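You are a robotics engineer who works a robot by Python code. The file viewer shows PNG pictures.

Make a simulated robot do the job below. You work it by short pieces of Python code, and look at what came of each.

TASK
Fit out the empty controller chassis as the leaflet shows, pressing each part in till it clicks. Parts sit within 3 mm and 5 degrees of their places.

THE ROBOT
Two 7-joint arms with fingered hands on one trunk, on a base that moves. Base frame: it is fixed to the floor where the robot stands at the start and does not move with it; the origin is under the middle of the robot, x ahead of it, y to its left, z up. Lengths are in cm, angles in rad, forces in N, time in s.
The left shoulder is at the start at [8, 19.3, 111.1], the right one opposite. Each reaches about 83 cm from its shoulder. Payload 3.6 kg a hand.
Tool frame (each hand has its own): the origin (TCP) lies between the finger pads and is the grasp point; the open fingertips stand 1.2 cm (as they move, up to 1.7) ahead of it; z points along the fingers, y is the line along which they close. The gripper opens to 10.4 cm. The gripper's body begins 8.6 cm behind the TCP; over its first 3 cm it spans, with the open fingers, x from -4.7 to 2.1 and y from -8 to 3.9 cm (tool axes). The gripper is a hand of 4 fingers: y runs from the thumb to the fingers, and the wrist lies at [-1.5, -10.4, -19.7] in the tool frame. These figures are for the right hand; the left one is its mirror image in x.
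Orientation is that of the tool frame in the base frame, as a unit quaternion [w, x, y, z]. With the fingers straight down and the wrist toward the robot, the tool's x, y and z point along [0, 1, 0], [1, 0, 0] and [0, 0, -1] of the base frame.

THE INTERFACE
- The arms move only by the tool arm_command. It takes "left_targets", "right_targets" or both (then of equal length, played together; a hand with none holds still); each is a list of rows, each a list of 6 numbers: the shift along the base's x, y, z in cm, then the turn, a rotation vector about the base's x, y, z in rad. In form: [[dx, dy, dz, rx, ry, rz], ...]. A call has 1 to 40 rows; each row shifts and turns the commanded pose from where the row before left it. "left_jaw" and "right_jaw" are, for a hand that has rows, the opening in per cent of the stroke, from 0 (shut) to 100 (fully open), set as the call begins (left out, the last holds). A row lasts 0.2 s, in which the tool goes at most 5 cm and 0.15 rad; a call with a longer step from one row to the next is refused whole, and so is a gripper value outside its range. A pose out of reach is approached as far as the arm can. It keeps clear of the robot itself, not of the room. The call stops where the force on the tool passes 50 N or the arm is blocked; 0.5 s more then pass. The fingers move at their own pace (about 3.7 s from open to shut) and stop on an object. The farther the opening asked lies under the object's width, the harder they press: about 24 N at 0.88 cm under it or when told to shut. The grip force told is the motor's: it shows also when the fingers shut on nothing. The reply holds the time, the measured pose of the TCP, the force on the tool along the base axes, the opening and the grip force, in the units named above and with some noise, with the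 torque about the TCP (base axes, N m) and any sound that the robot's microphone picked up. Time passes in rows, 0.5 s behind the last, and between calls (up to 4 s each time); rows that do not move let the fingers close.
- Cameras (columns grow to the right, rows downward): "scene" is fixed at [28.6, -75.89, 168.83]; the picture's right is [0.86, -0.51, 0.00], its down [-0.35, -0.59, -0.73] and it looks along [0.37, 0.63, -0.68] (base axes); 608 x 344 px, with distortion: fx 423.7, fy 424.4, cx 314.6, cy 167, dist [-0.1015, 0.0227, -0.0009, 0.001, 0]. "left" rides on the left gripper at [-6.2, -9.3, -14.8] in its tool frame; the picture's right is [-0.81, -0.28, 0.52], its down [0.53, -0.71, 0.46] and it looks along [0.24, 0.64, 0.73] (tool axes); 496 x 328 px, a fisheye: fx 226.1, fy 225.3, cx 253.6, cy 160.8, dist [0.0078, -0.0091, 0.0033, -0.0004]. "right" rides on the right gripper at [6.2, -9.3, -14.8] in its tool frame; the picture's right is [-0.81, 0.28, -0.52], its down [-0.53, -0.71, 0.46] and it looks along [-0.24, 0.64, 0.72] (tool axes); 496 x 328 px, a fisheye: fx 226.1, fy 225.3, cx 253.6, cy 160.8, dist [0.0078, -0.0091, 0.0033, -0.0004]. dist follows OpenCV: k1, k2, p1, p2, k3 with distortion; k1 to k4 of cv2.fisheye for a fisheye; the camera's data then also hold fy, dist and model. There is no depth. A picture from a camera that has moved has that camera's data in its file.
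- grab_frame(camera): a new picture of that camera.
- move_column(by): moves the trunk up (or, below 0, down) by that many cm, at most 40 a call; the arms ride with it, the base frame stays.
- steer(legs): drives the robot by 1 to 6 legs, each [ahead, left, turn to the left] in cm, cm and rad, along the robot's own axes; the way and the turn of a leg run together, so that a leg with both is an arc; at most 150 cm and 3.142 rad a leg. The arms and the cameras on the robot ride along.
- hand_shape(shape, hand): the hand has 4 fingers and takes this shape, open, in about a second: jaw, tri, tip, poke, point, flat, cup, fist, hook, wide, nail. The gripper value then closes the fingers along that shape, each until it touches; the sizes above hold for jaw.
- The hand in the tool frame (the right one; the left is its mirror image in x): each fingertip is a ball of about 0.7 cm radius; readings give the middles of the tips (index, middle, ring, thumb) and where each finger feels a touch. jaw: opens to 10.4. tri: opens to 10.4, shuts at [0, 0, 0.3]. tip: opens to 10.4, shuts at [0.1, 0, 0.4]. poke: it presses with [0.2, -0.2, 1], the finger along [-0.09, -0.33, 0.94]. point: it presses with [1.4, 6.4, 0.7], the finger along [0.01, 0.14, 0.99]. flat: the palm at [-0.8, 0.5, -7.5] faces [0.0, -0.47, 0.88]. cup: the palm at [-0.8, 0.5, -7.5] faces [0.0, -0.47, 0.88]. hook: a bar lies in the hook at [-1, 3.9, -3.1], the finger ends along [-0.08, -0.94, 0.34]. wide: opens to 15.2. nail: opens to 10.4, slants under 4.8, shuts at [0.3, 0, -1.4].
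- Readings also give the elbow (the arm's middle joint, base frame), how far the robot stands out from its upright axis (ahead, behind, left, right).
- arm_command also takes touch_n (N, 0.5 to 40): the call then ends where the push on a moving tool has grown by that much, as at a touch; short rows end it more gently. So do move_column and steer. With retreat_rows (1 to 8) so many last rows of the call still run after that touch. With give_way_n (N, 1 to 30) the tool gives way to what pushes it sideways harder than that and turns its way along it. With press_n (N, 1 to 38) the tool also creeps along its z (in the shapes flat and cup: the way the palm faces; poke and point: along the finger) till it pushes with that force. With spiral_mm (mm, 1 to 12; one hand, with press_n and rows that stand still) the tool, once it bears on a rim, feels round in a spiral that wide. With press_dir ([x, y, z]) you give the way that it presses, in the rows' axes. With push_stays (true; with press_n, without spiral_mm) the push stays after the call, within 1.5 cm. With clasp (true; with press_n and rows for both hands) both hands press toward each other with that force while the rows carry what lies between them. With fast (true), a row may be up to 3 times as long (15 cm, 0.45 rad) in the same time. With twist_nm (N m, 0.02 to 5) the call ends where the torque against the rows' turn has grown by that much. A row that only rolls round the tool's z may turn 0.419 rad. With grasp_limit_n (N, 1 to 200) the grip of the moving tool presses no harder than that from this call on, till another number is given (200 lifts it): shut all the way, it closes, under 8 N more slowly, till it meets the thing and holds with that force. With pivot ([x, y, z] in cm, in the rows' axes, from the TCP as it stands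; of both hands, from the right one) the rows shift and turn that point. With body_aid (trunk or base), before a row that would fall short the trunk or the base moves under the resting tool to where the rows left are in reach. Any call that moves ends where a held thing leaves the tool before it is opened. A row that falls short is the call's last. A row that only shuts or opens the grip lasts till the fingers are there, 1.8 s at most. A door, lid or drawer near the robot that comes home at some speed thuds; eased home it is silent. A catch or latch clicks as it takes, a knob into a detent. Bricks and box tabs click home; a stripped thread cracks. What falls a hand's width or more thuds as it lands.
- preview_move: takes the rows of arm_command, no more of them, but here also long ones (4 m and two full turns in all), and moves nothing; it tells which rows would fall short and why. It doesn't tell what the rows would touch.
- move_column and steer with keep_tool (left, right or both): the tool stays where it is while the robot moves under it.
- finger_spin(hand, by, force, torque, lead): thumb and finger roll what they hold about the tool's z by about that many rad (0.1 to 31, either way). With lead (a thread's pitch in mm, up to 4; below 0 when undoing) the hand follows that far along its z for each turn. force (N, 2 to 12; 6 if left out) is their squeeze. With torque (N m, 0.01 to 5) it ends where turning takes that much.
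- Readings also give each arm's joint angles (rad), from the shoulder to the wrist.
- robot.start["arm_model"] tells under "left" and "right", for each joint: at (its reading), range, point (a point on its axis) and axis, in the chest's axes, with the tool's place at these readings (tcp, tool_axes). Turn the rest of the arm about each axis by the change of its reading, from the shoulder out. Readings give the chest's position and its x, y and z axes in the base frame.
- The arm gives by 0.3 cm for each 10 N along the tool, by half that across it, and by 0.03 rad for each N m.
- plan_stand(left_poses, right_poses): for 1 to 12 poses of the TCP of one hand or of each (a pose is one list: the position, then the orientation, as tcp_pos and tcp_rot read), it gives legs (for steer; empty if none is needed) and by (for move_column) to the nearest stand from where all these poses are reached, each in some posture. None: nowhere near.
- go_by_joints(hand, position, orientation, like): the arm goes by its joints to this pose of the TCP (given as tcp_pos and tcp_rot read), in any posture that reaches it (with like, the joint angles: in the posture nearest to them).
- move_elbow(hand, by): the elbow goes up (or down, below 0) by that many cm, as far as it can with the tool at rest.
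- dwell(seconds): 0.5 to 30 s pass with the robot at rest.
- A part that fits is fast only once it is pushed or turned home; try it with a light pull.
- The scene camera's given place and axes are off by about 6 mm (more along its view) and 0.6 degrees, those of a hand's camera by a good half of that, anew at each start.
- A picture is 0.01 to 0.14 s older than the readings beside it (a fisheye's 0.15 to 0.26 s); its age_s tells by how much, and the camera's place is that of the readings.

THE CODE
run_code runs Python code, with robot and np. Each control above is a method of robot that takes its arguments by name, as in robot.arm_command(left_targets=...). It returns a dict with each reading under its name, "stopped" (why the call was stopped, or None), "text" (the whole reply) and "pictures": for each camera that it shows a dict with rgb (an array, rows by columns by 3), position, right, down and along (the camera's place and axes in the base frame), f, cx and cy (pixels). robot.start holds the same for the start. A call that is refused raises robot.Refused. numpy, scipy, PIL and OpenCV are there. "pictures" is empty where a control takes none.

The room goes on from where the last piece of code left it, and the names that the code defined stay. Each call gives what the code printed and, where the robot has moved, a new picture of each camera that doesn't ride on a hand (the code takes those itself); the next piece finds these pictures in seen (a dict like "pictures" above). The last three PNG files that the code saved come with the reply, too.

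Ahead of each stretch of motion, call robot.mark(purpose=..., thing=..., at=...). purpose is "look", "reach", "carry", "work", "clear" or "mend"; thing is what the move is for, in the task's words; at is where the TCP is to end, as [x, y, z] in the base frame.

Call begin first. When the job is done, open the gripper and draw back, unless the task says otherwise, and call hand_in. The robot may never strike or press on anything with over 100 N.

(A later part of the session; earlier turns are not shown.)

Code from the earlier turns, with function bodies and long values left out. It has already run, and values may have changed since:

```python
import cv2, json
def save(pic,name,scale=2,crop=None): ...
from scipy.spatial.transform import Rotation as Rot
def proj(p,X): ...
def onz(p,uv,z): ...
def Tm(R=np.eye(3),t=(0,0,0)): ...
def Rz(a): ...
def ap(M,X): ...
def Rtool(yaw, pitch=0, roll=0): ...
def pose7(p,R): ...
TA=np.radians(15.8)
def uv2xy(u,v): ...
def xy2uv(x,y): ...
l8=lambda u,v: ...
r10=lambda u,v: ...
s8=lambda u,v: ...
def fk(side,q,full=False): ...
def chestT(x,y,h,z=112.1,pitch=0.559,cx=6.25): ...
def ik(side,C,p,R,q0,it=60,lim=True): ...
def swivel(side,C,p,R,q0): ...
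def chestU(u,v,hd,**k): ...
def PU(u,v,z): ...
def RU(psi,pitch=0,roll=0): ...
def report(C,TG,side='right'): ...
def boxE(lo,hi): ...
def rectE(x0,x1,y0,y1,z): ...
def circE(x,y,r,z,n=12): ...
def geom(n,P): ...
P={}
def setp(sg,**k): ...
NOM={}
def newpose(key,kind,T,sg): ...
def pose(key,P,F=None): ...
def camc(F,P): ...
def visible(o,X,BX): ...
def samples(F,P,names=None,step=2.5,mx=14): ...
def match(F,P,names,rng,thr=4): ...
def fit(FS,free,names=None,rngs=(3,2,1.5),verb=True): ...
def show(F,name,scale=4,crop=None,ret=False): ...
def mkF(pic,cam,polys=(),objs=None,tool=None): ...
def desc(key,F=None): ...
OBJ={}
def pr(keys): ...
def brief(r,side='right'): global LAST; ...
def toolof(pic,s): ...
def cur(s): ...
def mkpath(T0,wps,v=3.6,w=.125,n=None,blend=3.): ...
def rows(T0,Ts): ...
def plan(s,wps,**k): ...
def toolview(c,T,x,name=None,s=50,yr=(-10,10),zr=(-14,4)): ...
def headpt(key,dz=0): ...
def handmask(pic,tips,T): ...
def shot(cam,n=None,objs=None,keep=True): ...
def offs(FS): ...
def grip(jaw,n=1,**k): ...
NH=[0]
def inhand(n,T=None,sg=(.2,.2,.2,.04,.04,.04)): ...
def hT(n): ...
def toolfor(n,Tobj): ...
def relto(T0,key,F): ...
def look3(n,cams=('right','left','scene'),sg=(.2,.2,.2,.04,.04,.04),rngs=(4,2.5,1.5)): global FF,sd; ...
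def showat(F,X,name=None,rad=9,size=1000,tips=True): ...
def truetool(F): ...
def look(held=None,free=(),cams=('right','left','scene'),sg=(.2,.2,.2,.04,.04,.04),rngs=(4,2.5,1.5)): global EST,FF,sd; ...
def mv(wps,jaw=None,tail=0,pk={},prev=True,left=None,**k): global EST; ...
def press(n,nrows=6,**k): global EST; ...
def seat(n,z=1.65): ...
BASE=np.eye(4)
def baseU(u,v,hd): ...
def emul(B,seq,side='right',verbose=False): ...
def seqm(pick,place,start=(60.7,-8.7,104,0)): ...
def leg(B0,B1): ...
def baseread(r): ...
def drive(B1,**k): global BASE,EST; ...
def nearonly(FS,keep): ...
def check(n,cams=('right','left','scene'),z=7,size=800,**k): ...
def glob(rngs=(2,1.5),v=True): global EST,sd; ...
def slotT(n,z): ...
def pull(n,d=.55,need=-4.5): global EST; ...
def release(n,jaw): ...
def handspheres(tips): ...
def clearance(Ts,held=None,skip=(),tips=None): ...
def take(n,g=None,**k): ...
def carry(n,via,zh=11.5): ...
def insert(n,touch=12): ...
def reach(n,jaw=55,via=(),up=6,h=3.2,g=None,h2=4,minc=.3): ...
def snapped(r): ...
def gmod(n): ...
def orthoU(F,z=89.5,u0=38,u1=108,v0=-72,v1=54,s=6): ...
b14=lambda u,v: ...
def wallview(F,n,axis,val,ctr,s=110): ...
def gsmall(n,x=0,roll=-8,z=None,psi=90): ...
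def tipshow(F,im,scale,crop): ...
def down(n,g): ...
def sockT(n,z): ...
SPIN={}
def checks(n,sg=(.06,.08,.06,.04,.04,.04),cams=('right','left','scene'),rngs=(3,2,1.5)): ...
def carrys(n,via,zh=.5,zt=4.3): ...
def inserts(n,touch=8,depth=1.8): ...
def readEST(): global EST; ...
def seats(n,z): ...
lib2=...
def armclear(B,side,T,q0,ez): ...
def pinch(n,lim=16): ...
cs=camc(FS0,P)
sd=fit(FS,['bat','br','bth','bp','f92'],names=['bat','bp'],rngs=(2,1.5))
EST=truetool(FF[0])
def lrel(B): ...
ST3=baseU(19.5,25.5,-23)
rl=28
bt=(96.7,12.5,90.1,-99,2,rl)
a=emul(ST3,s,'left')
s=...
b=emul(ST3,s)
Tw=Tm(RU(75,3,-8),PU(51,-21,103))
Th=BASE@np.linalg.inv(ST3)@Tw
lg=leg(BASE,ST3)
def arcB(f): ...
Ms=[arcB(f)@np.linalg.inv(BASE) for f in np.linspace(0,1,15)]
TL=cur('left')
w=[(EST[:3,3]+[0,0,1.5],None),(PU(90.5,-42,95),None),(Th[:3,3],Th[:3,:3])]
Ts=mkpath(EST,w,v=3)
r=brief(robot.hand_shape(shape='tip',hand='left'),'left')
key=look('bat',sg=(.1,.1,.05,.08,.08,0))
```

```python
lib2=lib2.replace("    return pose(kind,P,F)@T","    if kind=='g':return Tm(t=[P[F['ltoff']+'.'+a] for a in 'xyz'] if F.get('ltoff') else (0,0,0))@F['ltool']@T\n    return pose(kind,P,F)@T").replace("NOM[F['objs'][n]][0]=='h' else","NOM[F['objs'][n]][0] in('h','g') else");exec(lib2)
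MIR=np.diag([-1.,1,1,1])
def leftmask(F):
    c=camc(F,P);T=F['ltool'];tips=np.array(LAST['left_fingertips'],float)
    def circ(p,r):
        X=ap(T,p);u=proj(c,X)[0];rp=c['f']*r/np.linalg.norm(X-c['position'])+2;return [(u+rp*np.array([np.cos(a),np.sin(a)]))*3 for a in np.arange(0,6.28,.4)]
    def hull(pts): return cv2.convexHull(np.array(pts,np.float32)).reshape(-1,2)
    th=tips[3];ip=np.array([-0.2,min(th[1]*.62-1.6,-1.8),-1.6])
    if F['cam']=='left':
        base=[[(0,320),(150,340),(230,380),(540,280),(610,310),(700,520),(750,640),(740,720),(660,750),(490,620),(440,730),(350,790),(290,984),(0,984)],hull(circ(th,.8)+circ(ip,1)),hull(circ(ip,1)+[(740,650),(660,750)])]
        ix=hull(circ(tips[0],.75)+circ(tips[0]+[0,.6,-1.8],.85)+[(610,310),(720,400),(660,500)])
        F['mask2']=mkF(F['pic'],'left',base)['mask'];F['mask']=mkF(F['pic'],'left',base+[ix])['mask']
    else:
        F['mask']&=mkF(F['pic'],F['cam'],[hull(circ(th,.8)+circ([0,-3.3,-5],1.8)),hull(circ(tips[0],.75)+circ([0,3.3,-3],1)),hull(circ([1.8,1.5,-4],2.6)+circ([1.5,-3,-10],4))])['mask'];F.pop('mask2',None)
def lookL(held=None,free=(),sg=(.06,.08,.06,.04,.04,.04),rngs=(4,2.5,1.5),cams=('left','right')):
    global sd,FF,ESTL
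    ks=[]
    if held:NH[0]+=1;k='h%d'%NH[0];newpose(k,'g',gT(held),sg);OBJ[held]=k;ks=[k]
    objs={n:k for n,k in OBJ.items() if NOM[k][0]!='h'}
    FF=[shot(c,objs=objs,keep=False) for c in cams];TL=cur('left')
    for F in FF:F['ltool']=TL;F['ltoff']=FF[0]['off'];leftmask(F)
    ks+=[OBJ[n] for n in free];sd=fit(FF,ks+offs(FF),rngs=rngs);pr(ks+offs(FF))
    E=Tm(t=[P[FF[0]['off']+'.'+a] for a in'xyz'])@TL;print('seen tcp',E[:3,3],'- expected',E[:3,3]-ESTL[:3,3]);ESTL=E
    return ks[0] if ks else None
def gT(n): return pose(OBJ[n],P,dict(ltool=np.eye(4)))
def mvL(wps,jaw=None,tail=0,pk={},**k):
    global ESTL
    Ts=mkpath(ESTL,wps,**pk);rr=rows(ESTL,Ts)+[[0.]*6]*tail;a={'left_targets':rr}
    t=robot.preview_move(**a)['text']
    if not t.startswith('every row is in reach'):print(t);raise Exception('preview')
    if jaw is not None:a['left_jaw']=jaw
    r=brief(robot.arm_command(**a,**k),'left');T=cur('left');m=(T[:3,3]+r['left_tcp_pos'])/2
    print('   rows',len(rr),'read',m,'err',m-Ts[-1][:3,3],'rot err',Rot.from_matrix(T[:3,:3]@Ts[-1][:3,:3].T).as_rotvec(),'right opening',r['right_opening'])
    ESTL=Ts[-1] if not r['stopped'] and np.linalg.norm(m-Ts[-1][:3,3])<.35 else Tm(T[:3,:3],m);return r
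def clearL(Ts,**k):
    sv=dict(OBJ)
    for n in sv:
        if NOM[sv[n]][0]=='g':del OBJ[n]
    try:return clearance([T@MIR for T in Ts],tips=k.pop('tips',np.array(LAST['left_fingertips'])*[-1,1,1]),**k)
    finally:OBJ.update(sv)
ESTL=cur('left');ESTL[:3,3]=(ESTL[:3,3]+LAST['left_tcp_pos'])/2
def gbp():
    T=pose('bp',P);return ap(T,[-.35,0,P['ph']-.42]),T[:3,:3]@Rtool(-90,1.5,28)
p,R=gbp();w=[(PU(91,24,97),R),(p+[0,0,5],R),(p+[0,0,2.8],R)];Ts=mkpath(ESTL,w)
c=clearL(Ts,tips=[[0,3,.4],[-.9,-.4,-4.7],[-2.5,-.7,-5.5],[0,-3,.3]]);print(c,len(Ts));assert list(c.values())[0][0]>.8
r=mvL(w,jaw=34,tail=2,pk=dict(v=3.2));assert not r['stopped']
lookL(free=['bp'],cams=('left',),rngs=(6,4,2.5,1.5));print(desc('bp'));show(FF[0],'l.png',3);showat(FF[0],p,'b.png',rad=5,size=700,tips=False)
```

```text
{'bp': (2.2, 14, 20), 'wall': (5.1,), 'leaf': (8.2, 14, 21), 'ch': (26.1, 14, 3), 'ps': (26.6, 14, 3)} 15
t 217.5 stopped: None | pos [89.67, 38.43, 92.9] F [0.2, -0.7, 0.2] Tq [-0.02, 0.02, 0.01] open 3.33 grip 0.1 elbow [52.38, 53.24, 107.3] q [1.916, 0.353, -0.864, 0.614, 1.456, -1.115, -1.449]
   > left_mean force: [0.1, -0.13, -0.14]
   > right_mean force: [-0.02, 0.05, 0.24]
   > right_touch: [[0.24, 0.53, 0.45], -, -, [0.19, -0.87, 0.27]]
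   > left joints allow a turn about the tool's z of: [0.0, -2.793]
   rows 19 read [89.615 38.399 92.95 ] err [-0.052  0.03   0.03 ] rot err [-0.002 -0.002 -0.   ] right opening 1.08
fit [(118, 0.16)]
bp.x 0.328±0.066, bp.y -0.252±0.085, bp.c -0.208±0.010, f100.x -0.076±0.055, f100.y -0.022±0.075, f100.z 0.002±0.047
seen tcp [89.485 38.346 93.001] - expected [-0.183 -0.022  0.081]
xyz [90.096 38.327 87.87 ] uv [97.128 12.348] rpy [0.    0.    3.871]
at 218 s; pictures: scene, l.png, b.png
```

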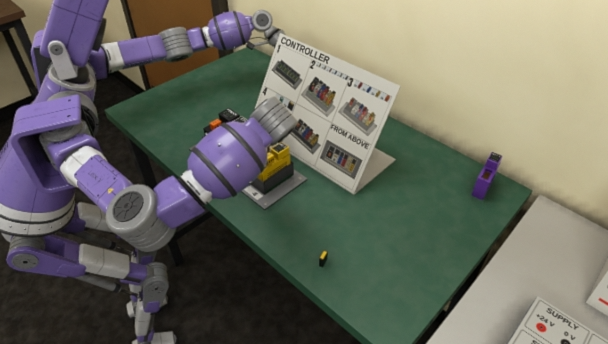

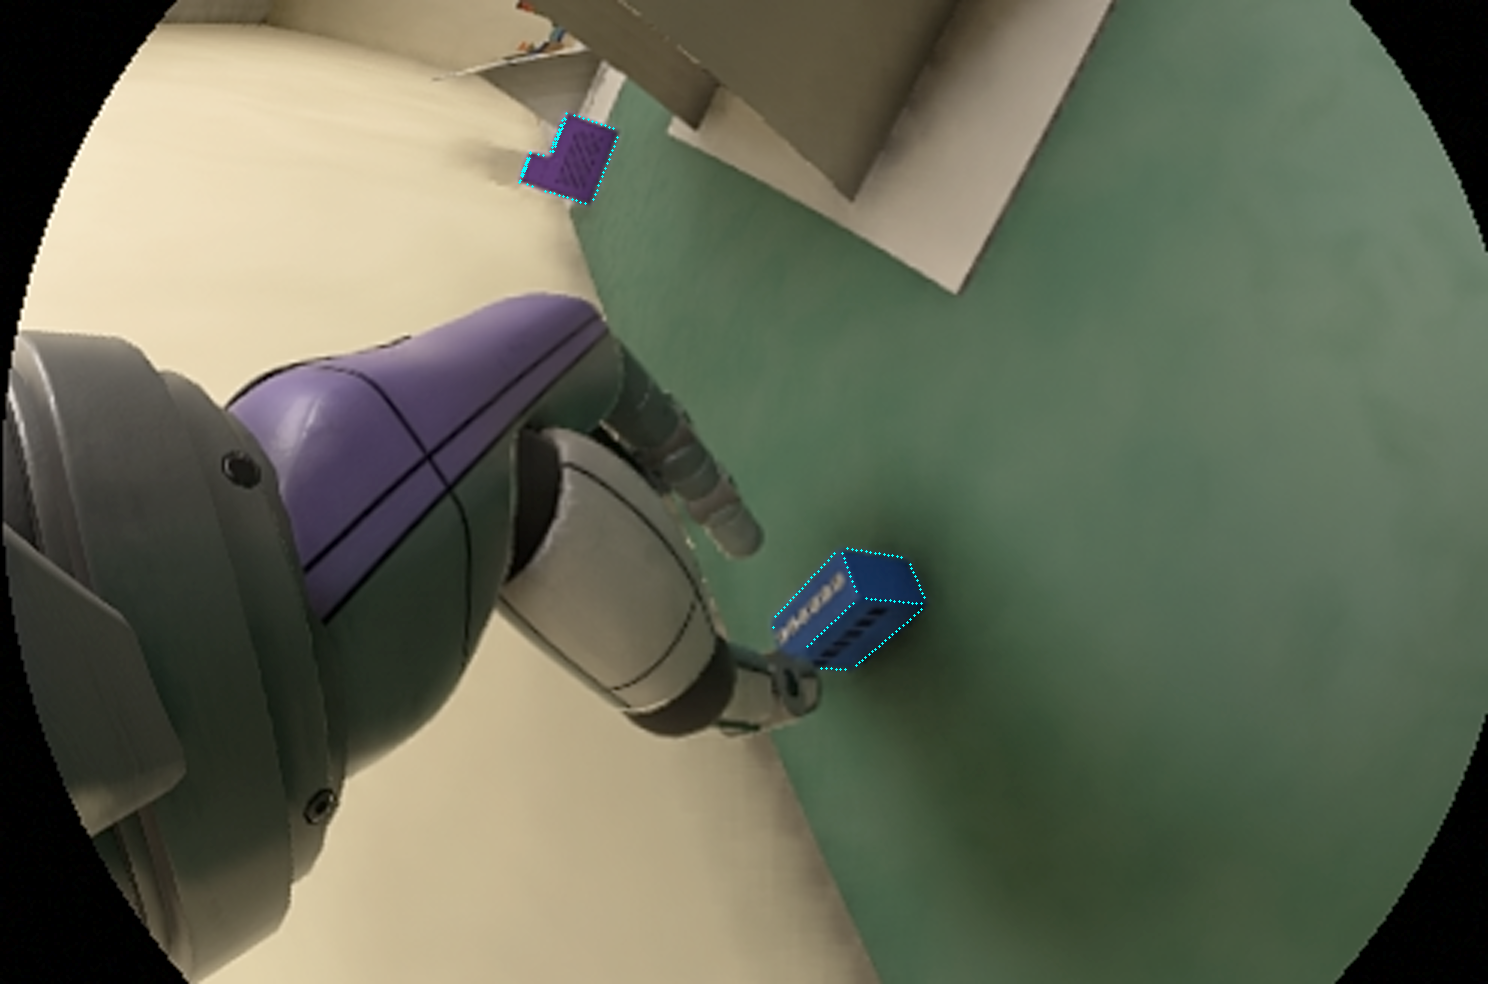

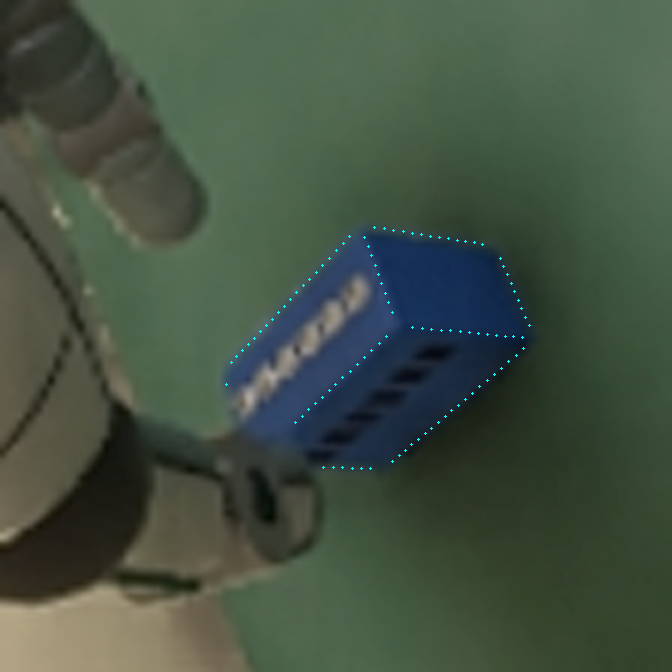

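```python
def gbp():
    T=pose('bp',P);return ap(T,[-.35,0,P['ph']-.45]),T[:3,:3]@Rtool(-90,1.5,30)
def showL(F,X,name,rad=5,size=750):
    G=dict(F);G['tool']=F['ltool'];G['toff']=F['ltoff'];G['read']={'right_fingertips':F['read']['left_fingertips']};showat(G,X,name,rad,size)
ESTL[:3,3]+=[.06,.0,-.04]
p,R=gbp();print(p-ESTL[:3,3])
r=mvL([(p+[0,0,1.6],R),(p,R)],pk=dict(v=1,blend=.5),touch_n=4,tail=1);assert not r['stopped']
lookL(free=['bp'],cams=('left',));p,R=gbp();print('grasp point in tool',ap(np.linalg.inv(ESTL),p),r['left_fingertips']);showL(FF[0],p,'b.png')
```

```text
[ 0.202 -0.042 -2.871]
t 219.4 stopped: None | pos [89.8, 38.34, 90.09] F [0.3, -0.8, -0.3] Tq [-0.01, 0.01, -0.02] open 3.33 grip 0.1 elbow [52.14, 53.08, 105.84] q [1.866, 0.342, -0.841, 0.59, 1.47, -1.077, -1.557]
   > right_touch: [[0.26, 0.49, 0.4], -, -, [0.26, -0.93, 0.29]]
   > left joints allow a turn about the tool's z of: [0.0, -2.967]
   rows 7 read [89.827 38.306 90.143] err [0.08  0.003 0.053] rot err [ 0.003  0.001 -0.002] right opening 1.08
fit [(96, 0.14)]
bp.x 0.547±0.068, bp.y -0.407±0.101, bp.c -0.189±0.021, f101.x -0.065±0.055, f101.y -0.020±0.076, f101.z -0.040±0.049
seen tcp [89.79  38.253 90.156] - expected [ 0.043 -0.051  0.066]
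grasp point in tool [0.146 0.057 0.162] [[-0.05, 2.5, 0.34], [0.93, -0.36, -4.76], [2.48, -0.64, -5.46], [0.06, -2.51, 0.34]]
at 219 s; pictures: scene, b.png
```

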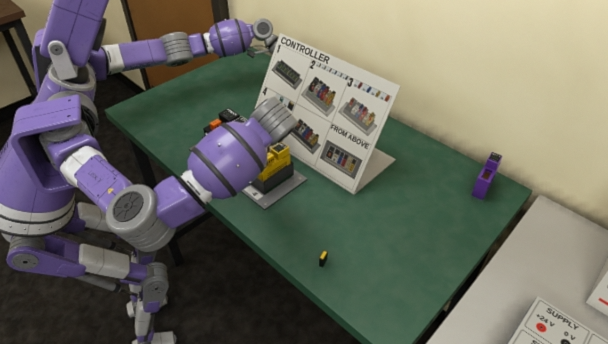

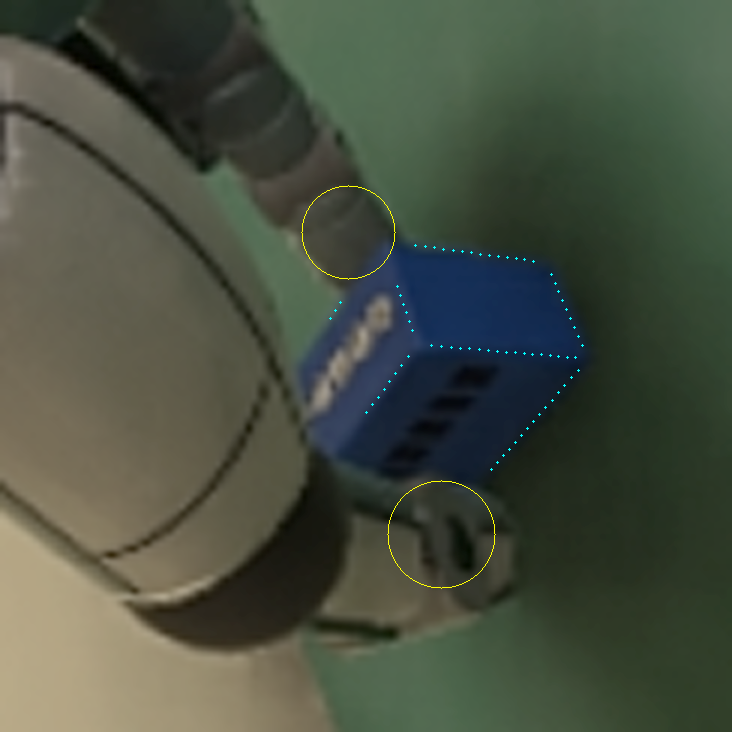

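```python
Fl3=FF[0]
T=pose('bp',P)
r=brief(robot.arm_command(left_targets=[[0.]*6],left_jaw=0,grasp_limit_n=16),'left');print(r['left_fingertips'],r['right_opening'],r['right_gripper_force'])
assert r['left_opening']>.7
NH[0]+=1;k='h%d'%NH[0];newpose(k,'g',np.linalg.inv(ESTL)@T,(.1,)*3+(.04,)*3);OBJ['bp']=k
robot.mark(purpose='carry',thing='blue plug',at=list(map(float,sockT('bp',1.5)[:3,3])))
r=mvL([(ESTL[:3,3]+[0,0,2],None)],pk=dict(v=1.5),tail=2);print(r['left_fingertips'])
key=lookL('bp',sg=(.12,.2,.08,.08,.08,.1),cams=('left',));print(desc(key,FF[0]));print('plug centre at grip height in tool',ap(gT('bp'),[-.35,0,1.9]));showL(FF[0],ESTL[:3,3],'b.png')
```

```text
t 220.9 stopped: None | pos [89.8, 38.39, 90.08] F [-0.1, 0.2, 0.3] Tq [-0.01, 0.01, 0.01] open 1.42 grip 15.9 elbow [52.14, 53.08, 105.84] q [1.866, 0.342, -0.841, 0.59, 1.47, -1.077, -1.557]
   > left_mean force: [-0.28, -0.05, 0.32]
   > left_touch: [[-0.01, 0.86, 0.38], -, -, [-0.06, -0.88, 0.31]]
   > right_mean force: [0.07, -0.15, -0.17]
   > right_touch: [[0.22, 0.54, 0.4], -, -, [0.16, -0.89, 0.3]]
   > left joints allow a turn about the tool's z of: [0.0, -2.967]
[[0.05, 1.37, 0.4], [0.89, -0.25, -5.23], [2.48, -0.67, -5.99], [0.02, -1.32, 0.26]] 1.08 12.2
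t 222.3 stopped: None | pos [89.82, 38.4, 92.12] F [0.3, -0.5, -0.8] Tq [0.02, 0.0, -0.02] open 1.34 grip 15.4 elbow [51.91, 53.27, 106.69] q [1.895, 0.349, -0.84, 0.609, 1.459, -1.107, -1.525]
   > left_mean force: [-0.1, 0.01, -0.3]
   > left_touch: [[-0.16, 0.9, 0.4], -, -, [-0.01, -0.84, 0.3]]
   > right_mean force: [-0.53, -0.01, -0.12]
   > right_touch: [[0.16, 0.44, 0.42], -, -, [0.23, -0.95, 0.26]]
   > left joints allow a turn about the tool's z of: [0.0, -2.967]
   rows 6 read [89.848 38.375 92.069] err [ 0.059  0.123 -0.087] rot err [ 0.  0. -0.] right opening 1.08
[[-0.03, 1.25, 0.33], [0.78, -0.21, -5.87], [2.53, -0.5, -6.44], [-0.01, -1.38, 0.32]]
fit [(101, 0.16)]
h48.x -0.017±0.062, h48.y 0.055±0.066, h48.z -0.002±0.064, h48.a 0.037±0.018, h48.b 0.035±0.016, h48.c -0.023±0.019, f102.x -0.071±0.054, f102.y -0.041±0.076, f102.z 0.049±0.056
seen tcp [89.806 38.31  92.066] - expected [ 0.016  0.057 -0.09 ]
xyz [90.343 38.349 89.778] uv [97.371 12.301] rpy [2.118 2.06  3.681]
plug centre at grip height in tool [0.034 0.057 0.457]
at 222 s; pictures: scene, b.png
```

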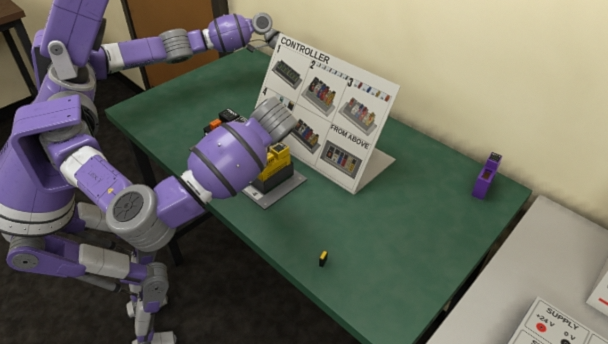

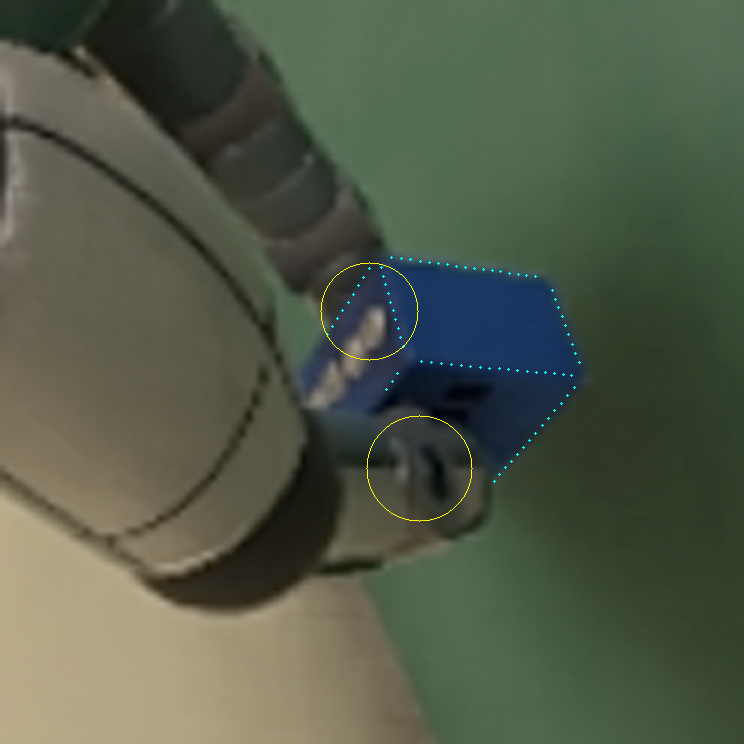

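```python
def toolforL(n,To): T=To@np.linalg.inv(gT(n));return (T[:3,3],T[:3,:3])
pe,Re=toolforL('bp',sockT('bp',.5))
w=[(PU(93,21,96),None),(PU(70,19,101.5),RU(-95,1.5,30)),(PU(62,7,103),Re),toolforL('bp',sockT('bp',4.6)),(pe,Re)];pk=dict(v=3.3,blend=2.5)
Ts=mkpath(ESTL,w,**pk);c=clearL(Ts);print(c)
sv=OBJ['bp'];newpose('tmp','h',MIR@gT('bp'),(0,)*6);OBJ['bp']='tmp';c=clearL(Ts,held='bp');OBJ['bp']=sv;print(c);assert list(c.values())[0][0]>.2
r=mvL(w,pk=pk,tail=2);assert not r['stopped']
key=lookL('bp',rngs=(5,3,2,1.5));print(relto(sockT('bp',0),key,FF[0])[1])
X=sockT('bp',1)[:3,3];showL(FF[0],X,'l.png',rad=7,size=1000);showL(FF[1],X,'r.png',rad=6,size=900)
```

```text
{'rp': (1.1, 22, 17), 'blue': (1.7, 22, 20), 'cpu': (1.8, 22, 20), 'red': (2.0, 22, 17), 'ps': (3.5, 17, 20)}
{'blue': (0.5, 22, 'held'), 'rp': (1.1, 22, 17), 'red': (1.4, 22, 'held'), 'cpu': (1.4, 22, 'held'), 'ps': (2.3, 14, 'held')}
t 227.4 stopped: None | pos [54.51, 10.41, 98.62] F [0.8, -0.3, -0.3] Tq [0.02, 0.0, -0.02] open 1.34 grip 15.6 elbow [52.59, 44.55, 107.02] q [1.97, 0.086, -1.288, 2.044, 0.696, -1.611, 0.44]
   > left_mean force: [0.26, -0.25, -0.27]
   > left_touch: [[-0.12, 0.92, 0.33], -, -, [-0.14, -0.84, 0.28]]
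   > right_mean force: [-0.01, 0.0, 0.12]
   > right_touch: [[0.24, 0.45, 0.47], -, -, [0.2, -0.95, 0.32]]
   > left joints allow a turn about the tool's z of: [2.094, -0.698]
   rows 25 read [54.593 10.384 98.712] err [ 0.095  0.017 -0.059] rot err [-0.001 -0.001  0.003] right opening 1.08
fit [(685, 0.19), (265, 0.17)]
h49.x -0.039±0.040, h49.y -0.065±0.042, h49.z -0.053±0.040, h49.a -0.035±0.017, h49.b 0.007±0.013, h49.c 0.053±0.015, f103.x -0.181±0.010, f103.y -0.085±0.005, f103.z -0.116±0.009, f104.x 0.028±0.015, f104.y -0.021±0.025, f104.z -0.077±0.032
seen tcp [54.495 10.273 98.688] - expected [-0.003 -0.094 -0.084]
rel xyz [-0.065 -0.155  0.365] rpy [-2.029  0.384  3.178]
at 227 s; pictures: scene, l.png, r.png
```

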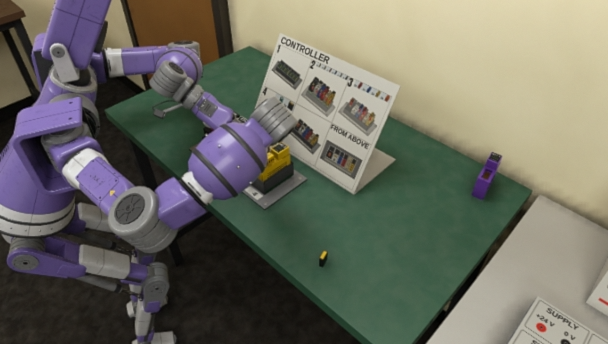

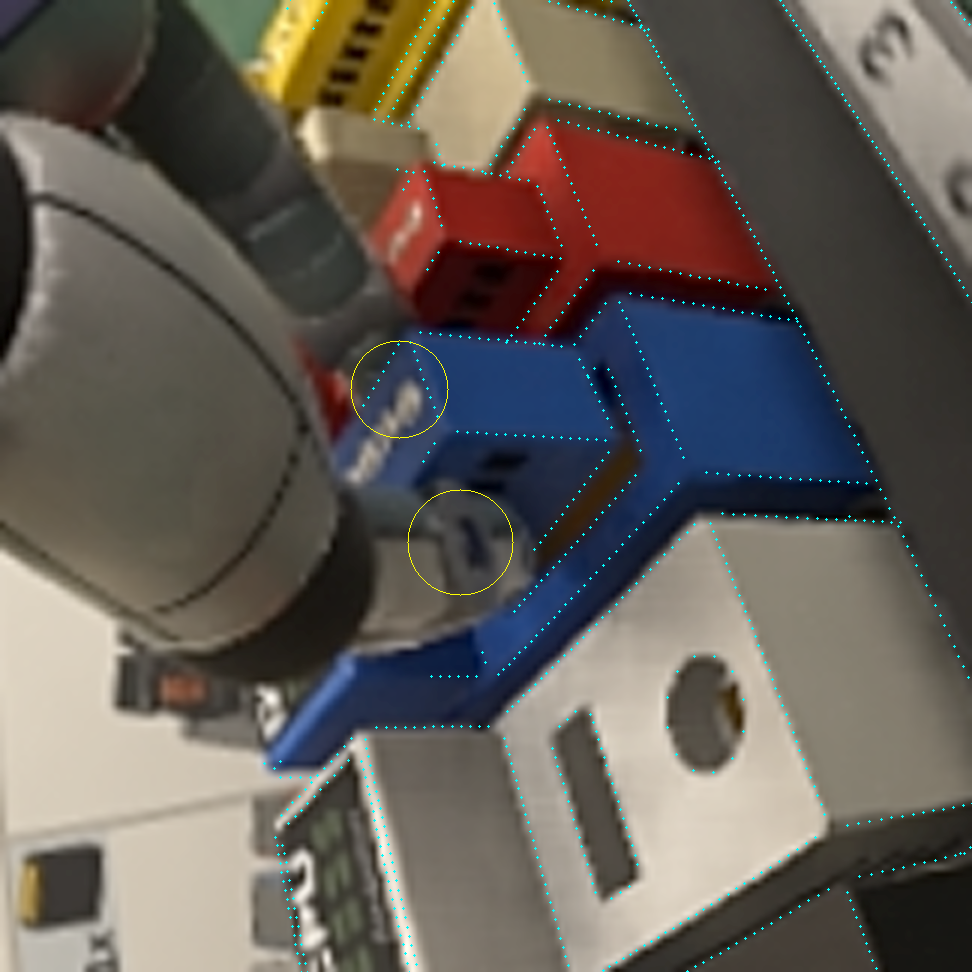

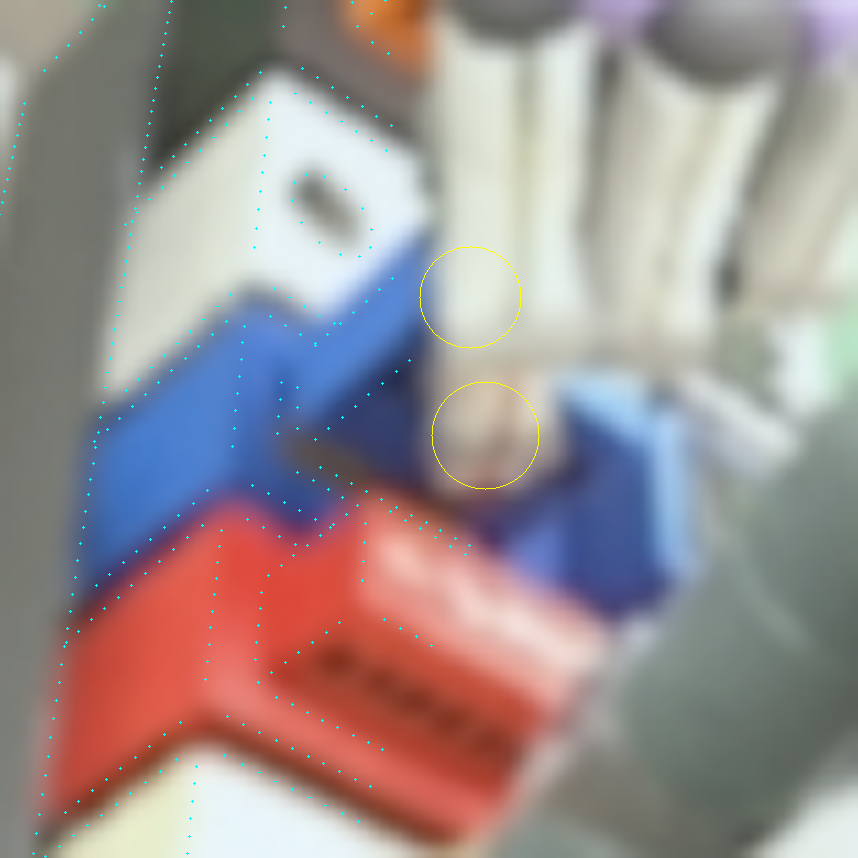

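```python
Fl4=FF[0]
robot.mark(purpose='work',thing='blue plug',at=list(map(float,toolforL('bp',sockT('bp',-.7))[0])))
r=mvL([toolforL('bp',sockT('bp',.28)),toolforL('bp',sockT('bp',-1.8))],pk=dict(v=.2,blend=.1),touch_n=9)
key=lookL('bp',sg=(.1,.1,.15,.05,.05,.05),rngs=(4,3,2,1.5));print(relto(sockT('bp',0),key,FF[0])[1])
showL(FF[0],X,'l.png',rad=7,size=1000);showL(FF[1],X,'r.png',rad=6,size=700)
```

```text
t 229.6 stopped: stopped in row 9 (left hand): the force on the tool changed by as much as was asked; the commanded pose now lies on the row's line, as far along as the tool got | pos [54.53, 10.58, 98.23] F [0.1, 0.0, 1.9] Tq [-0.06, -0.02, -0.02] open 1.33 grip 15.9 elbow [52.69, 44.78, 106.75] q [1.965, 0.099, -1.288, 2.04, 0.731, -1.581, 0.377]
   > left_touch: [[-0.13, 0.89, 0.34], -, -, [-0.02, -0.92, 0.28]]
   > right_touch: [[0.24, 0.55, 0.47], -, -, [0.21, -0.86, 0.32]]
   > left joints allow a turn about the tool's z of: [2.094, -0.873]
   > stopped in row 9 (left hand): the force on the tool changed by as much as was asked; the commanded pose now lies on the row's line, as far along as the tool got
   rows 14 read [54.481 10.558 98.228] err [-0.041  0.168  1.704] rot err [-0.003  0.002  0.003] right opening 1.08
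fit [(642, 0.19), (259, 0.19)]
h50.x -0.118±0.039, h50.y 0.170±0.045, h50.z 0.213±0.039, h50.a 0.016±0.019, h50.b 0.017±0.015, h50.c -0.062±0.015, f105.x -0.051±0.010, f105.y -0.146±0.005, f105.z -0.071±0.009, f106.x 0.094±0.016, f106.y 0.019±0.025, f106.z -0.042±0.033
seen tcp [54.381 10.391 98.154] - expected [-0.1   -0.167 -0.074]
rel xyz [-0.259  0.206  0.041] rpy [ 0.75   1.167 -3.373]
at 230 s; pictures: scene, l.png, r.png
```

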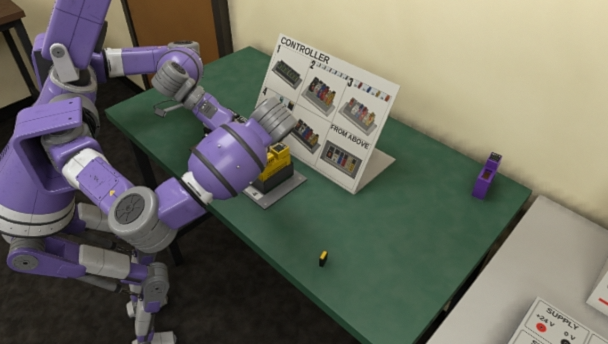

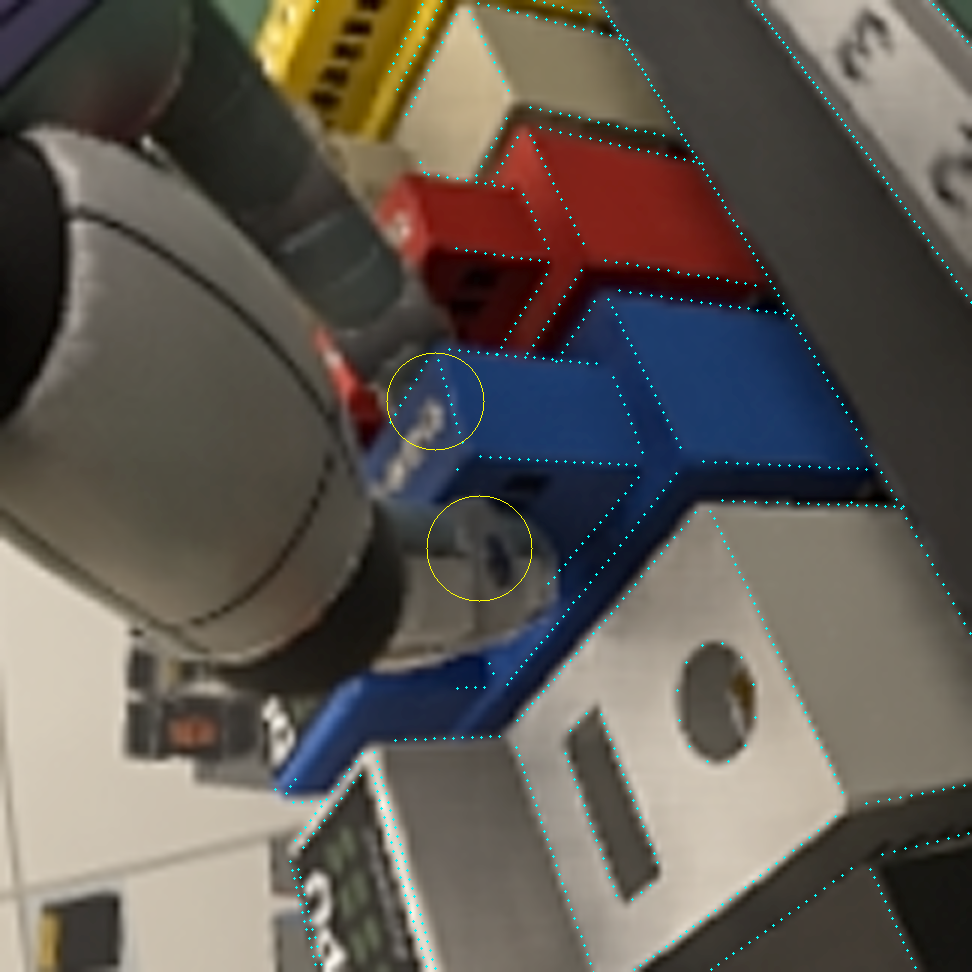

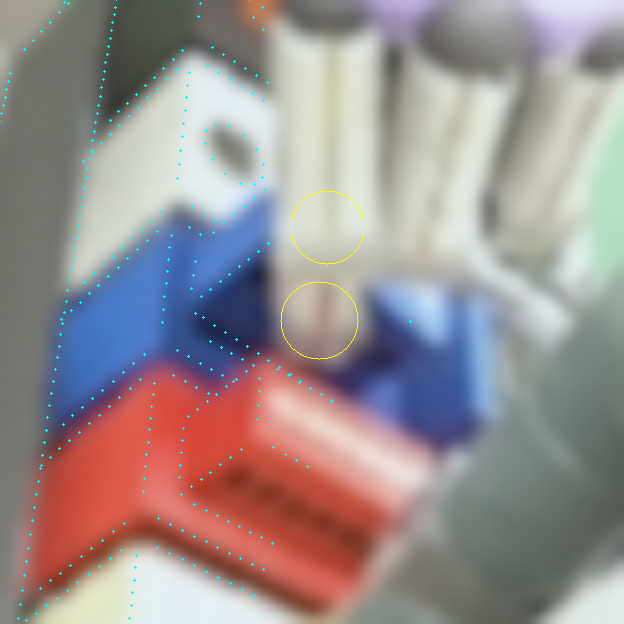

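```python
robot.mark(purpose='mend',thing='blue plug',at=list(map(float,toolforL('bp',sockT('bp',.2))[0])))
k=OBJ['bp'];P[k+'.x']+=.05;P[k+'.y']-=.035;P[k+'.z']-=.04;P[k+'.c']+=.012
r=mvL([(ESTL[:3,3]+[0,0,.25],None),toolforL('bp',sockT('bp',.25))],pk=dict(n=4,blend=.1),tail=2)
key=lookL('bp',sg=(.05,.05,.02,.03,.03,.04),rngs=(3,2,1.5));print(relto(sockT('bp',0),key,FF[0])[1])
showL(FF[0],X,'l.png',rad=5,size=1000);showL(FF[1],X,'r.png',rad=6,size=700)
u=proj(camc(FF[0],P),X)[0].astype(int);save(FF[0]['pic'],'raw.png',10,(u[0]-40,u[1]-40,u[0]+55,u[1]+45))
```

```text
t 230.9 stopped: None | pos [54.86, 10.32, 98.32] F [0.1, -0.5, -1.2] Tq [0.0, -0.01, 0.0] open 1.33 grip 16.0 elbow [52.77, 44.3, 106.95] q [1.972, 0.079, -1.302, 2.035, 0.695, -1.616, 0.417]
   > left_mean force: [-0.13, 0.32, -0.63]
   > left_touch: [[-0.07, 0.89, 0.42], -, -, [-0.1, -0.92, 0.24]]
   > right_mean force: [-0.3, 0.16, 0.03]
   > right_touch: [[0.16, 0.53, 0.41], -, -, [0.16, -0.94, 0.33]]
   > left joints allow a turn about the tool's z of: [2.094, -0.698]
   rows 6 read [54.857 10.327 98.261] err [ 0.268  0.048 -0.131] rot err [ 0.004  0.002 -0.003] right opening 1.08
fit [(679, 0.18), (262, 0.18)]
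h51.x -0.052±0.033, h51.y 0.022±0.035, h51.z -0.005±0.018, h51.a -0.015±0.014, h51.b -0.025±0.010, h51.c 0.022±0.017, f107.x -0.245±0.010, f107.y -0.027±0.005, f107.z 0.087±0.009, f108.x 0.053±0.015, f108.y 0.026±0.025, f108.z 0.015±0.032
seen tcp [54.609 10.307 98.289] - expected [ 0.02   0.028 -0.103]
rel xyz [-0.027  0.053  0.142] rpy [-0.595 -1.394  1.128]
at 231 s; pictures: scene, l.png, r.png, raw.png
```

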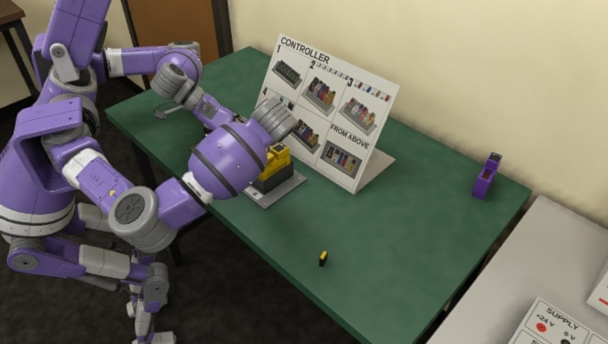

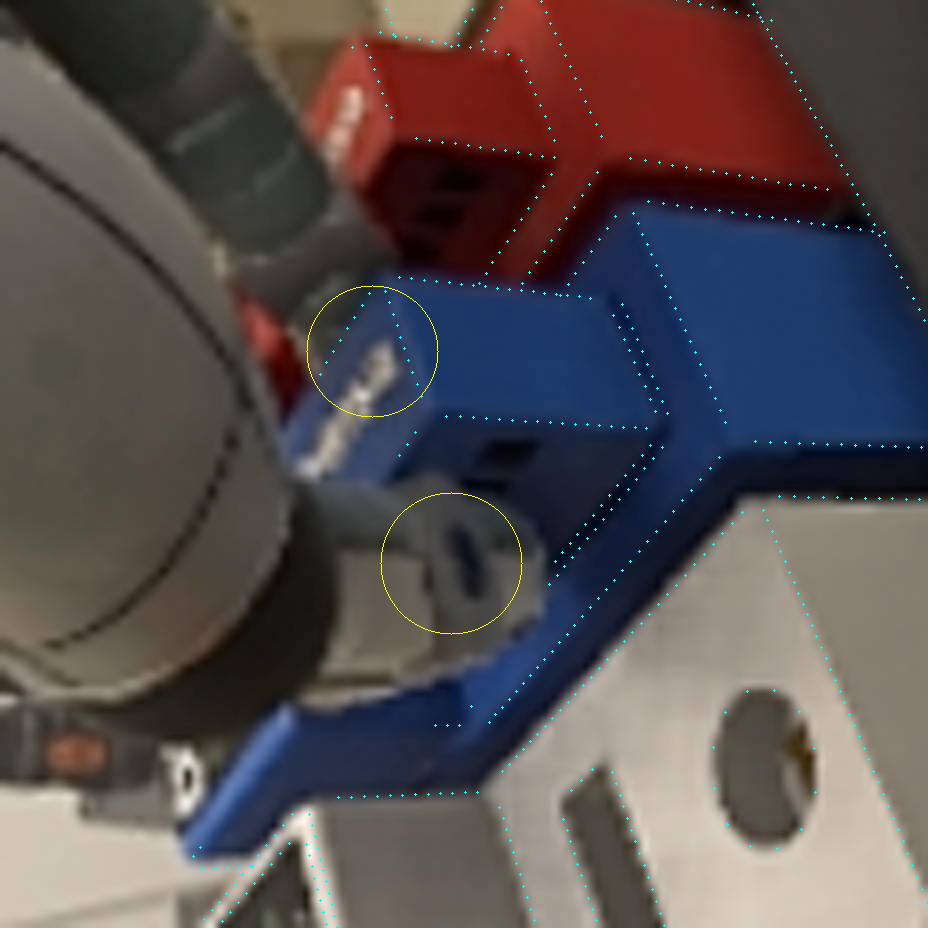

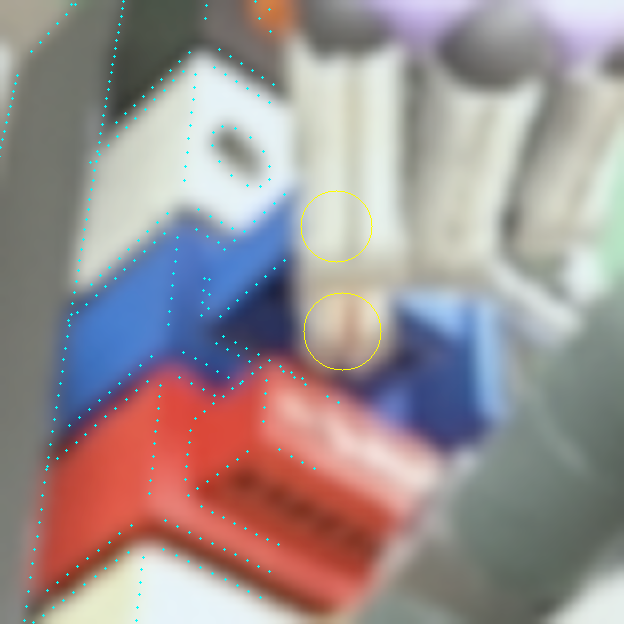

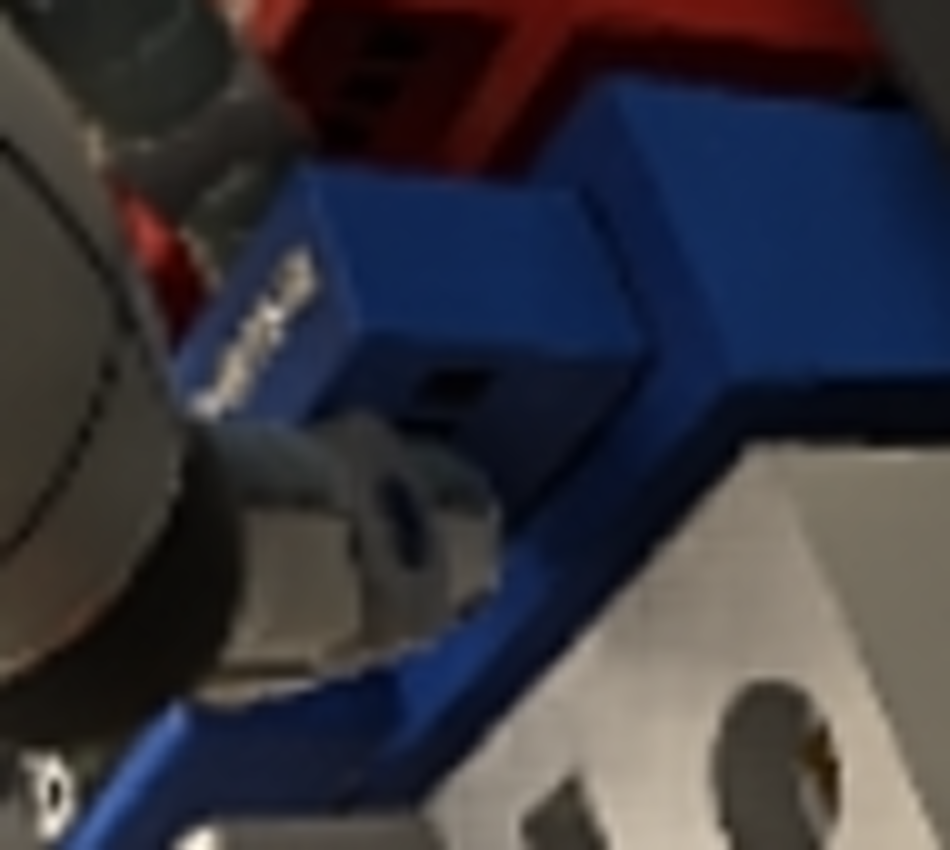

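```python
robot.mark(purpose='work',thing='blue plug',at=list(map(float,toolforL('bp',sockT('bp',-.7))[0])))
k=OBJ['bp'];P[k+'.c']-=.008;P[k+'.b']+=.012
r=mvL([toolforL('bp',sockT('bp',.08)),toolforL('bp',sockT('bp',-1.8))],pk=dict(v=.2,blend=.1),touch_n=9)
key=lookL('bp',sg=(.1,.1,.1,.05,.05,.05),rngs=(4,3,2,1.5));print(relto(sockT('bp',0),key,FF[0])[1])
showL(FF[0],X,'l.png',rad=6,size=1000)
```

```text
t 233.4 stopped: stopped in row 10 (left hand): the force on the tool changed by as much as was asked; the commanded pose now lies on the row's line, as far along as the tool got | pos [54.93, 10.33, 97.53] F [1.0, 0.7, 2.0] Tq [-0.04, -0.02, -0.03] open 1.3 grip 15.9 elbow [52.76, 44.32, 106.13] q [1.953, 0.089, -1.309, 2.037, 0.684, -1.593, 0.407]
   > left_touch: [[-0.04, 0.98, 0.38], -, -, [-0.15, -0.84, 0.29]]
   > right_touch: [[0.22, 0.45, 0.42], -, -, [0.28, -0.93, 0.32]]
   > left joints allow a turn about the tool's z of: [2.094, -1.396]
   > heard: snap
   > stopped in row 10 (left hand): the force on the tool changed by as much as was asked; the commanded pose now lies on the row's line, as far along as the tool got
   rows 13 read [54.887 10.367 97.591] err [0.207 0.111 1.238] rot err [-0.009 -0.008  0.001] right opening 1.08
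fit [(625, 0.2), (247, 0.19)]
h52.x -0.050±0.056, h52.y 0.046±0.060, h52.z 0.031±0.056, h52.a 0.008±0.020, h52.b 0.013±0.021, h52.c 0.039±0.019, f109.x -0.145±0.010, f109.y -0.104±0.006, f109.z -0.141±0.009, f110.x 0.066±0.015, f110.y 0.024±0.025, f110.z -0.018±0.033
seen tcp [54.7   10.301 97.512] - expected [-0.188 -0.066 -0.079]
rel xyz [-0.008  0.06  -0.609] rpy [-0.178  0.473  2.318]
at 233 s; pictures: scene, l.png
```

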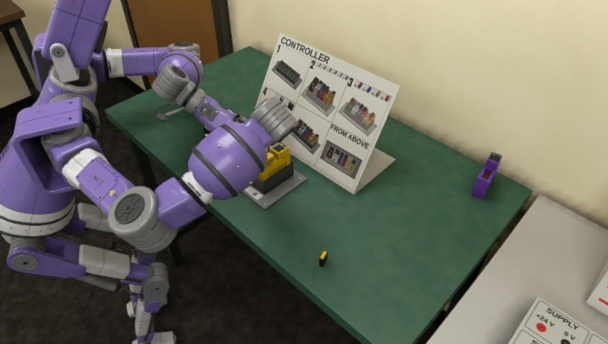

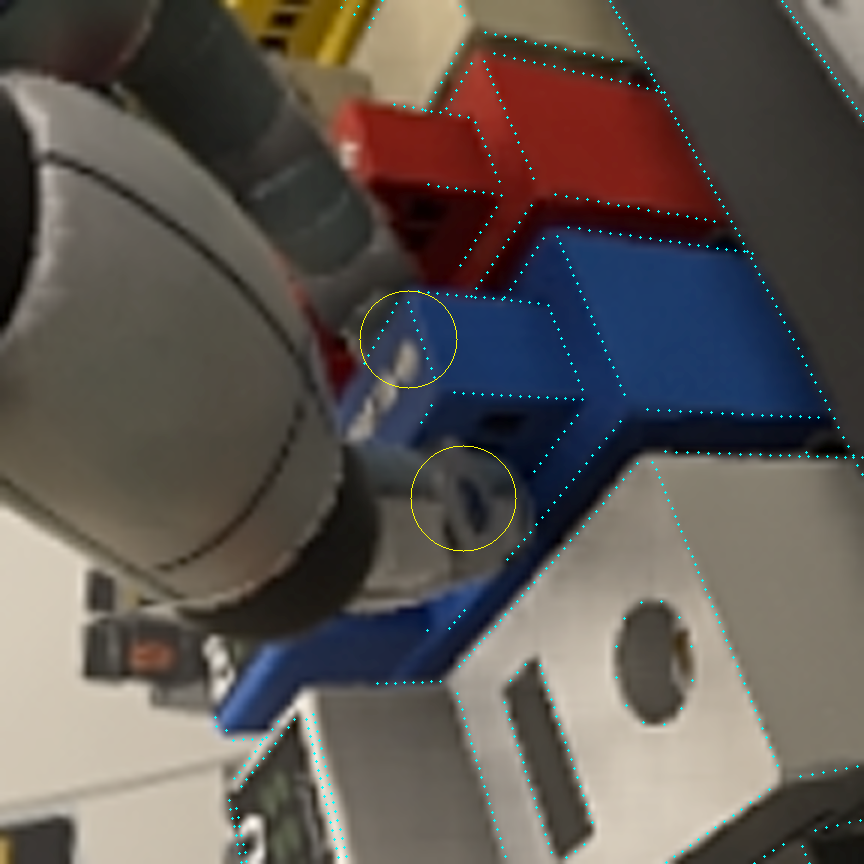

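```python
r=brief(robot.arm_command(left_targets=[[0,0,.24,0,0,0]]*2+[[0.]*6]*2),'left');print(r['left_mean force']);assert r['left_mean force'][2]<-2.5
robot.mark(purpose='clear',thing='blue plug',at=list(map(float,PU(67,14,101.5))))
r=brief(robot.arm_command(left_targets=[[0.]*6],left_jaw=22),'left')
ESTL=cur('left');ESTL[:3,3]=(ESTL[:3,3]+LAST['left_tcp_pos'])/2+[-.1,0,.15];seats('bp',-.68)
w=[(ESTL[:3,3]+[0,0,5],None),(PU(64,7,102.5),None),(PU(67,14,101.5),RU(-92,1.5,30))];print(clearL(mkpath(ESTL,w)[2:]))
r=mvL(w,pk=dict(v=3,blend=2.5));assert not r['stopped']
Tb=EST@hT('bat');Rt=RU(90.6,3,-8)@hT('bat')[:3,:3];SPIN['bat']=0;SPIN['bat']=np.arctan2(Rt[1,0],Rt[0,0])-np.arctan2(*sockT('bat',0)[1::-1,0]);print(SPIN)
carrys('bat',[],zh=.55)
```

```text
t 234.2 stopped: None | pos [55.04, 10.43, 97.67] F [-0.2, 0.4, -8.4] Tq [0.03, 0.02, -0.06] open 1.27 grip 15.8 elbow [52.51, 44.57, 106.7] q [1.96, 0.084, -1.304, 2.025, 0.702, -1.6, 0.396]
   > left_mean force: [0.48, 0.18, -8.26]
   > left_touch: [[-0.11, 0.95, 0.44], -, -, [-0.2, -0.83, 0.25]]
   > right_mean force: [0.01, 0.06, 0.09]
   > right_touch: [[0.22, 0.49, 0.35], -, -, [0.21, -0.93, 0.31]]
   > left joints allow a turn about the tool's z of: [2.094, -1.396]
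[0.48, 0.18, -8.26]
t 237.2 stopped: None | pos [54.86, 10.71, 97.58] F [-4.9, 9.0, -0.8] Tq [-0.13, -0.04, -0.19] open 2.24 grip 0.0 elbow [52.4, 44.63, 106.26] q [1.955, 0.091, -1.306, 2.035, 0.696, -1.597, 0.396]
   > left_mean force: [-2.13, 4.06, -1.11]
   > left_touch: [[-0.38, 3.29, -0.98], -, -, -]
   > right_mean force: [-0.04, 0.29, -0.21]
   > right_touch: [[0.19, 0.5, 0.35], -, -, [0.25, -0.93, 0.34]]
   > left joints allow a turn about the tool's z of: [2.094, -1.396]
{'ps': (3.2, 2, 20), 'cpu': (3.2, 2, 17), 'blue': (3.6, 0, 17), 'bp': (3.7, 0, 17), 'op': (4.5, 1, 20)}
t 240.1 stopped: None | pos [60.75, 31.5, 101.65] F [-0.2, -0.7, -0.6] Tq [0.02, 0.03, -0.03] open 2.39 grip 0.0 elbow [47.38, 65.54, 106.17] q [1.847, 0.778, -0.929, 2.281, 1.126, -1.429, -0.012]
   > right_touch: [[0.17, 0.54, 0.44], -, -, [0.23, -0.93, 0.24]]
   > left joints allow a turn about the tool's z of: [3.491, -1.047]
   rows 12 read [ 60.703  31.39  101.645] err [ 0.046 -0.324  0.145] rot err [-0.001  0.005  0.001] right opening 1.08
{'bat': np.float64(-0.4048252661229916)}
{'cpu': (0.5, 9, 'held'), 'bp': (1.6, 9, 20), 'ps': (2.2, 9, 'held'), 'blue': (2.2, 9, 'held'), 'op': (2.7, 9, 21)}
t 242.7 stopped: None | pos [52.62, 14.31, 98.92] F [0.5, 1.3, -1.0] Tq [0.0, 0.0, -0.03] open 1.08 grip 12.0 elbow [34.0, -16.35, 111.32] q [2.086, 0.977, -1.269, 2.005, 2.077, -1.3, -1.009]
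   > left_mean force: [-0.22, -0.29, -0.25]
   > right_mean force: [0.04, 0.07, -0.32]
   > right_touch: [[0.19, 0.42, 0.37], -, -, [0.17, -0.94, 0.33]]
   > right joints allow a turn about the tool's z of: [1.222, -2.618]
   rows 12 read [52.545 14.338 98.944] err [ 0.032 -0.068  0.086] rot err [ 0.001 -0.003 -0.004]
fit [(557, 0.15), (544, 0.15), (301, 0.14)]
h53.x -0.008±0.037, h53.y -0.001±0.049, h53.z 0.040±0.043, h53.a 0.013±0.025, h53.b -0.004±0.019, h53.c -0.000±0.040, f111.x 0.029±0.010, f111.y 0.045±0.009, f111.z -0.168±0.019, f112.x -0.030±0.011, f112.y -0.065±0.019, f112.z -0.072±0.017
seen tcp [52.498 14.412 98.801] - expected [-0.015  0.006 -0.057] rot [ 0.001 -0.003 -0.004]
rel xyz [-0.017  0.006  0.532] rpy [ 0.795 -0.419 -0.247]
at 243 s; pictures: scene, right.png, left.png, scene.png
```

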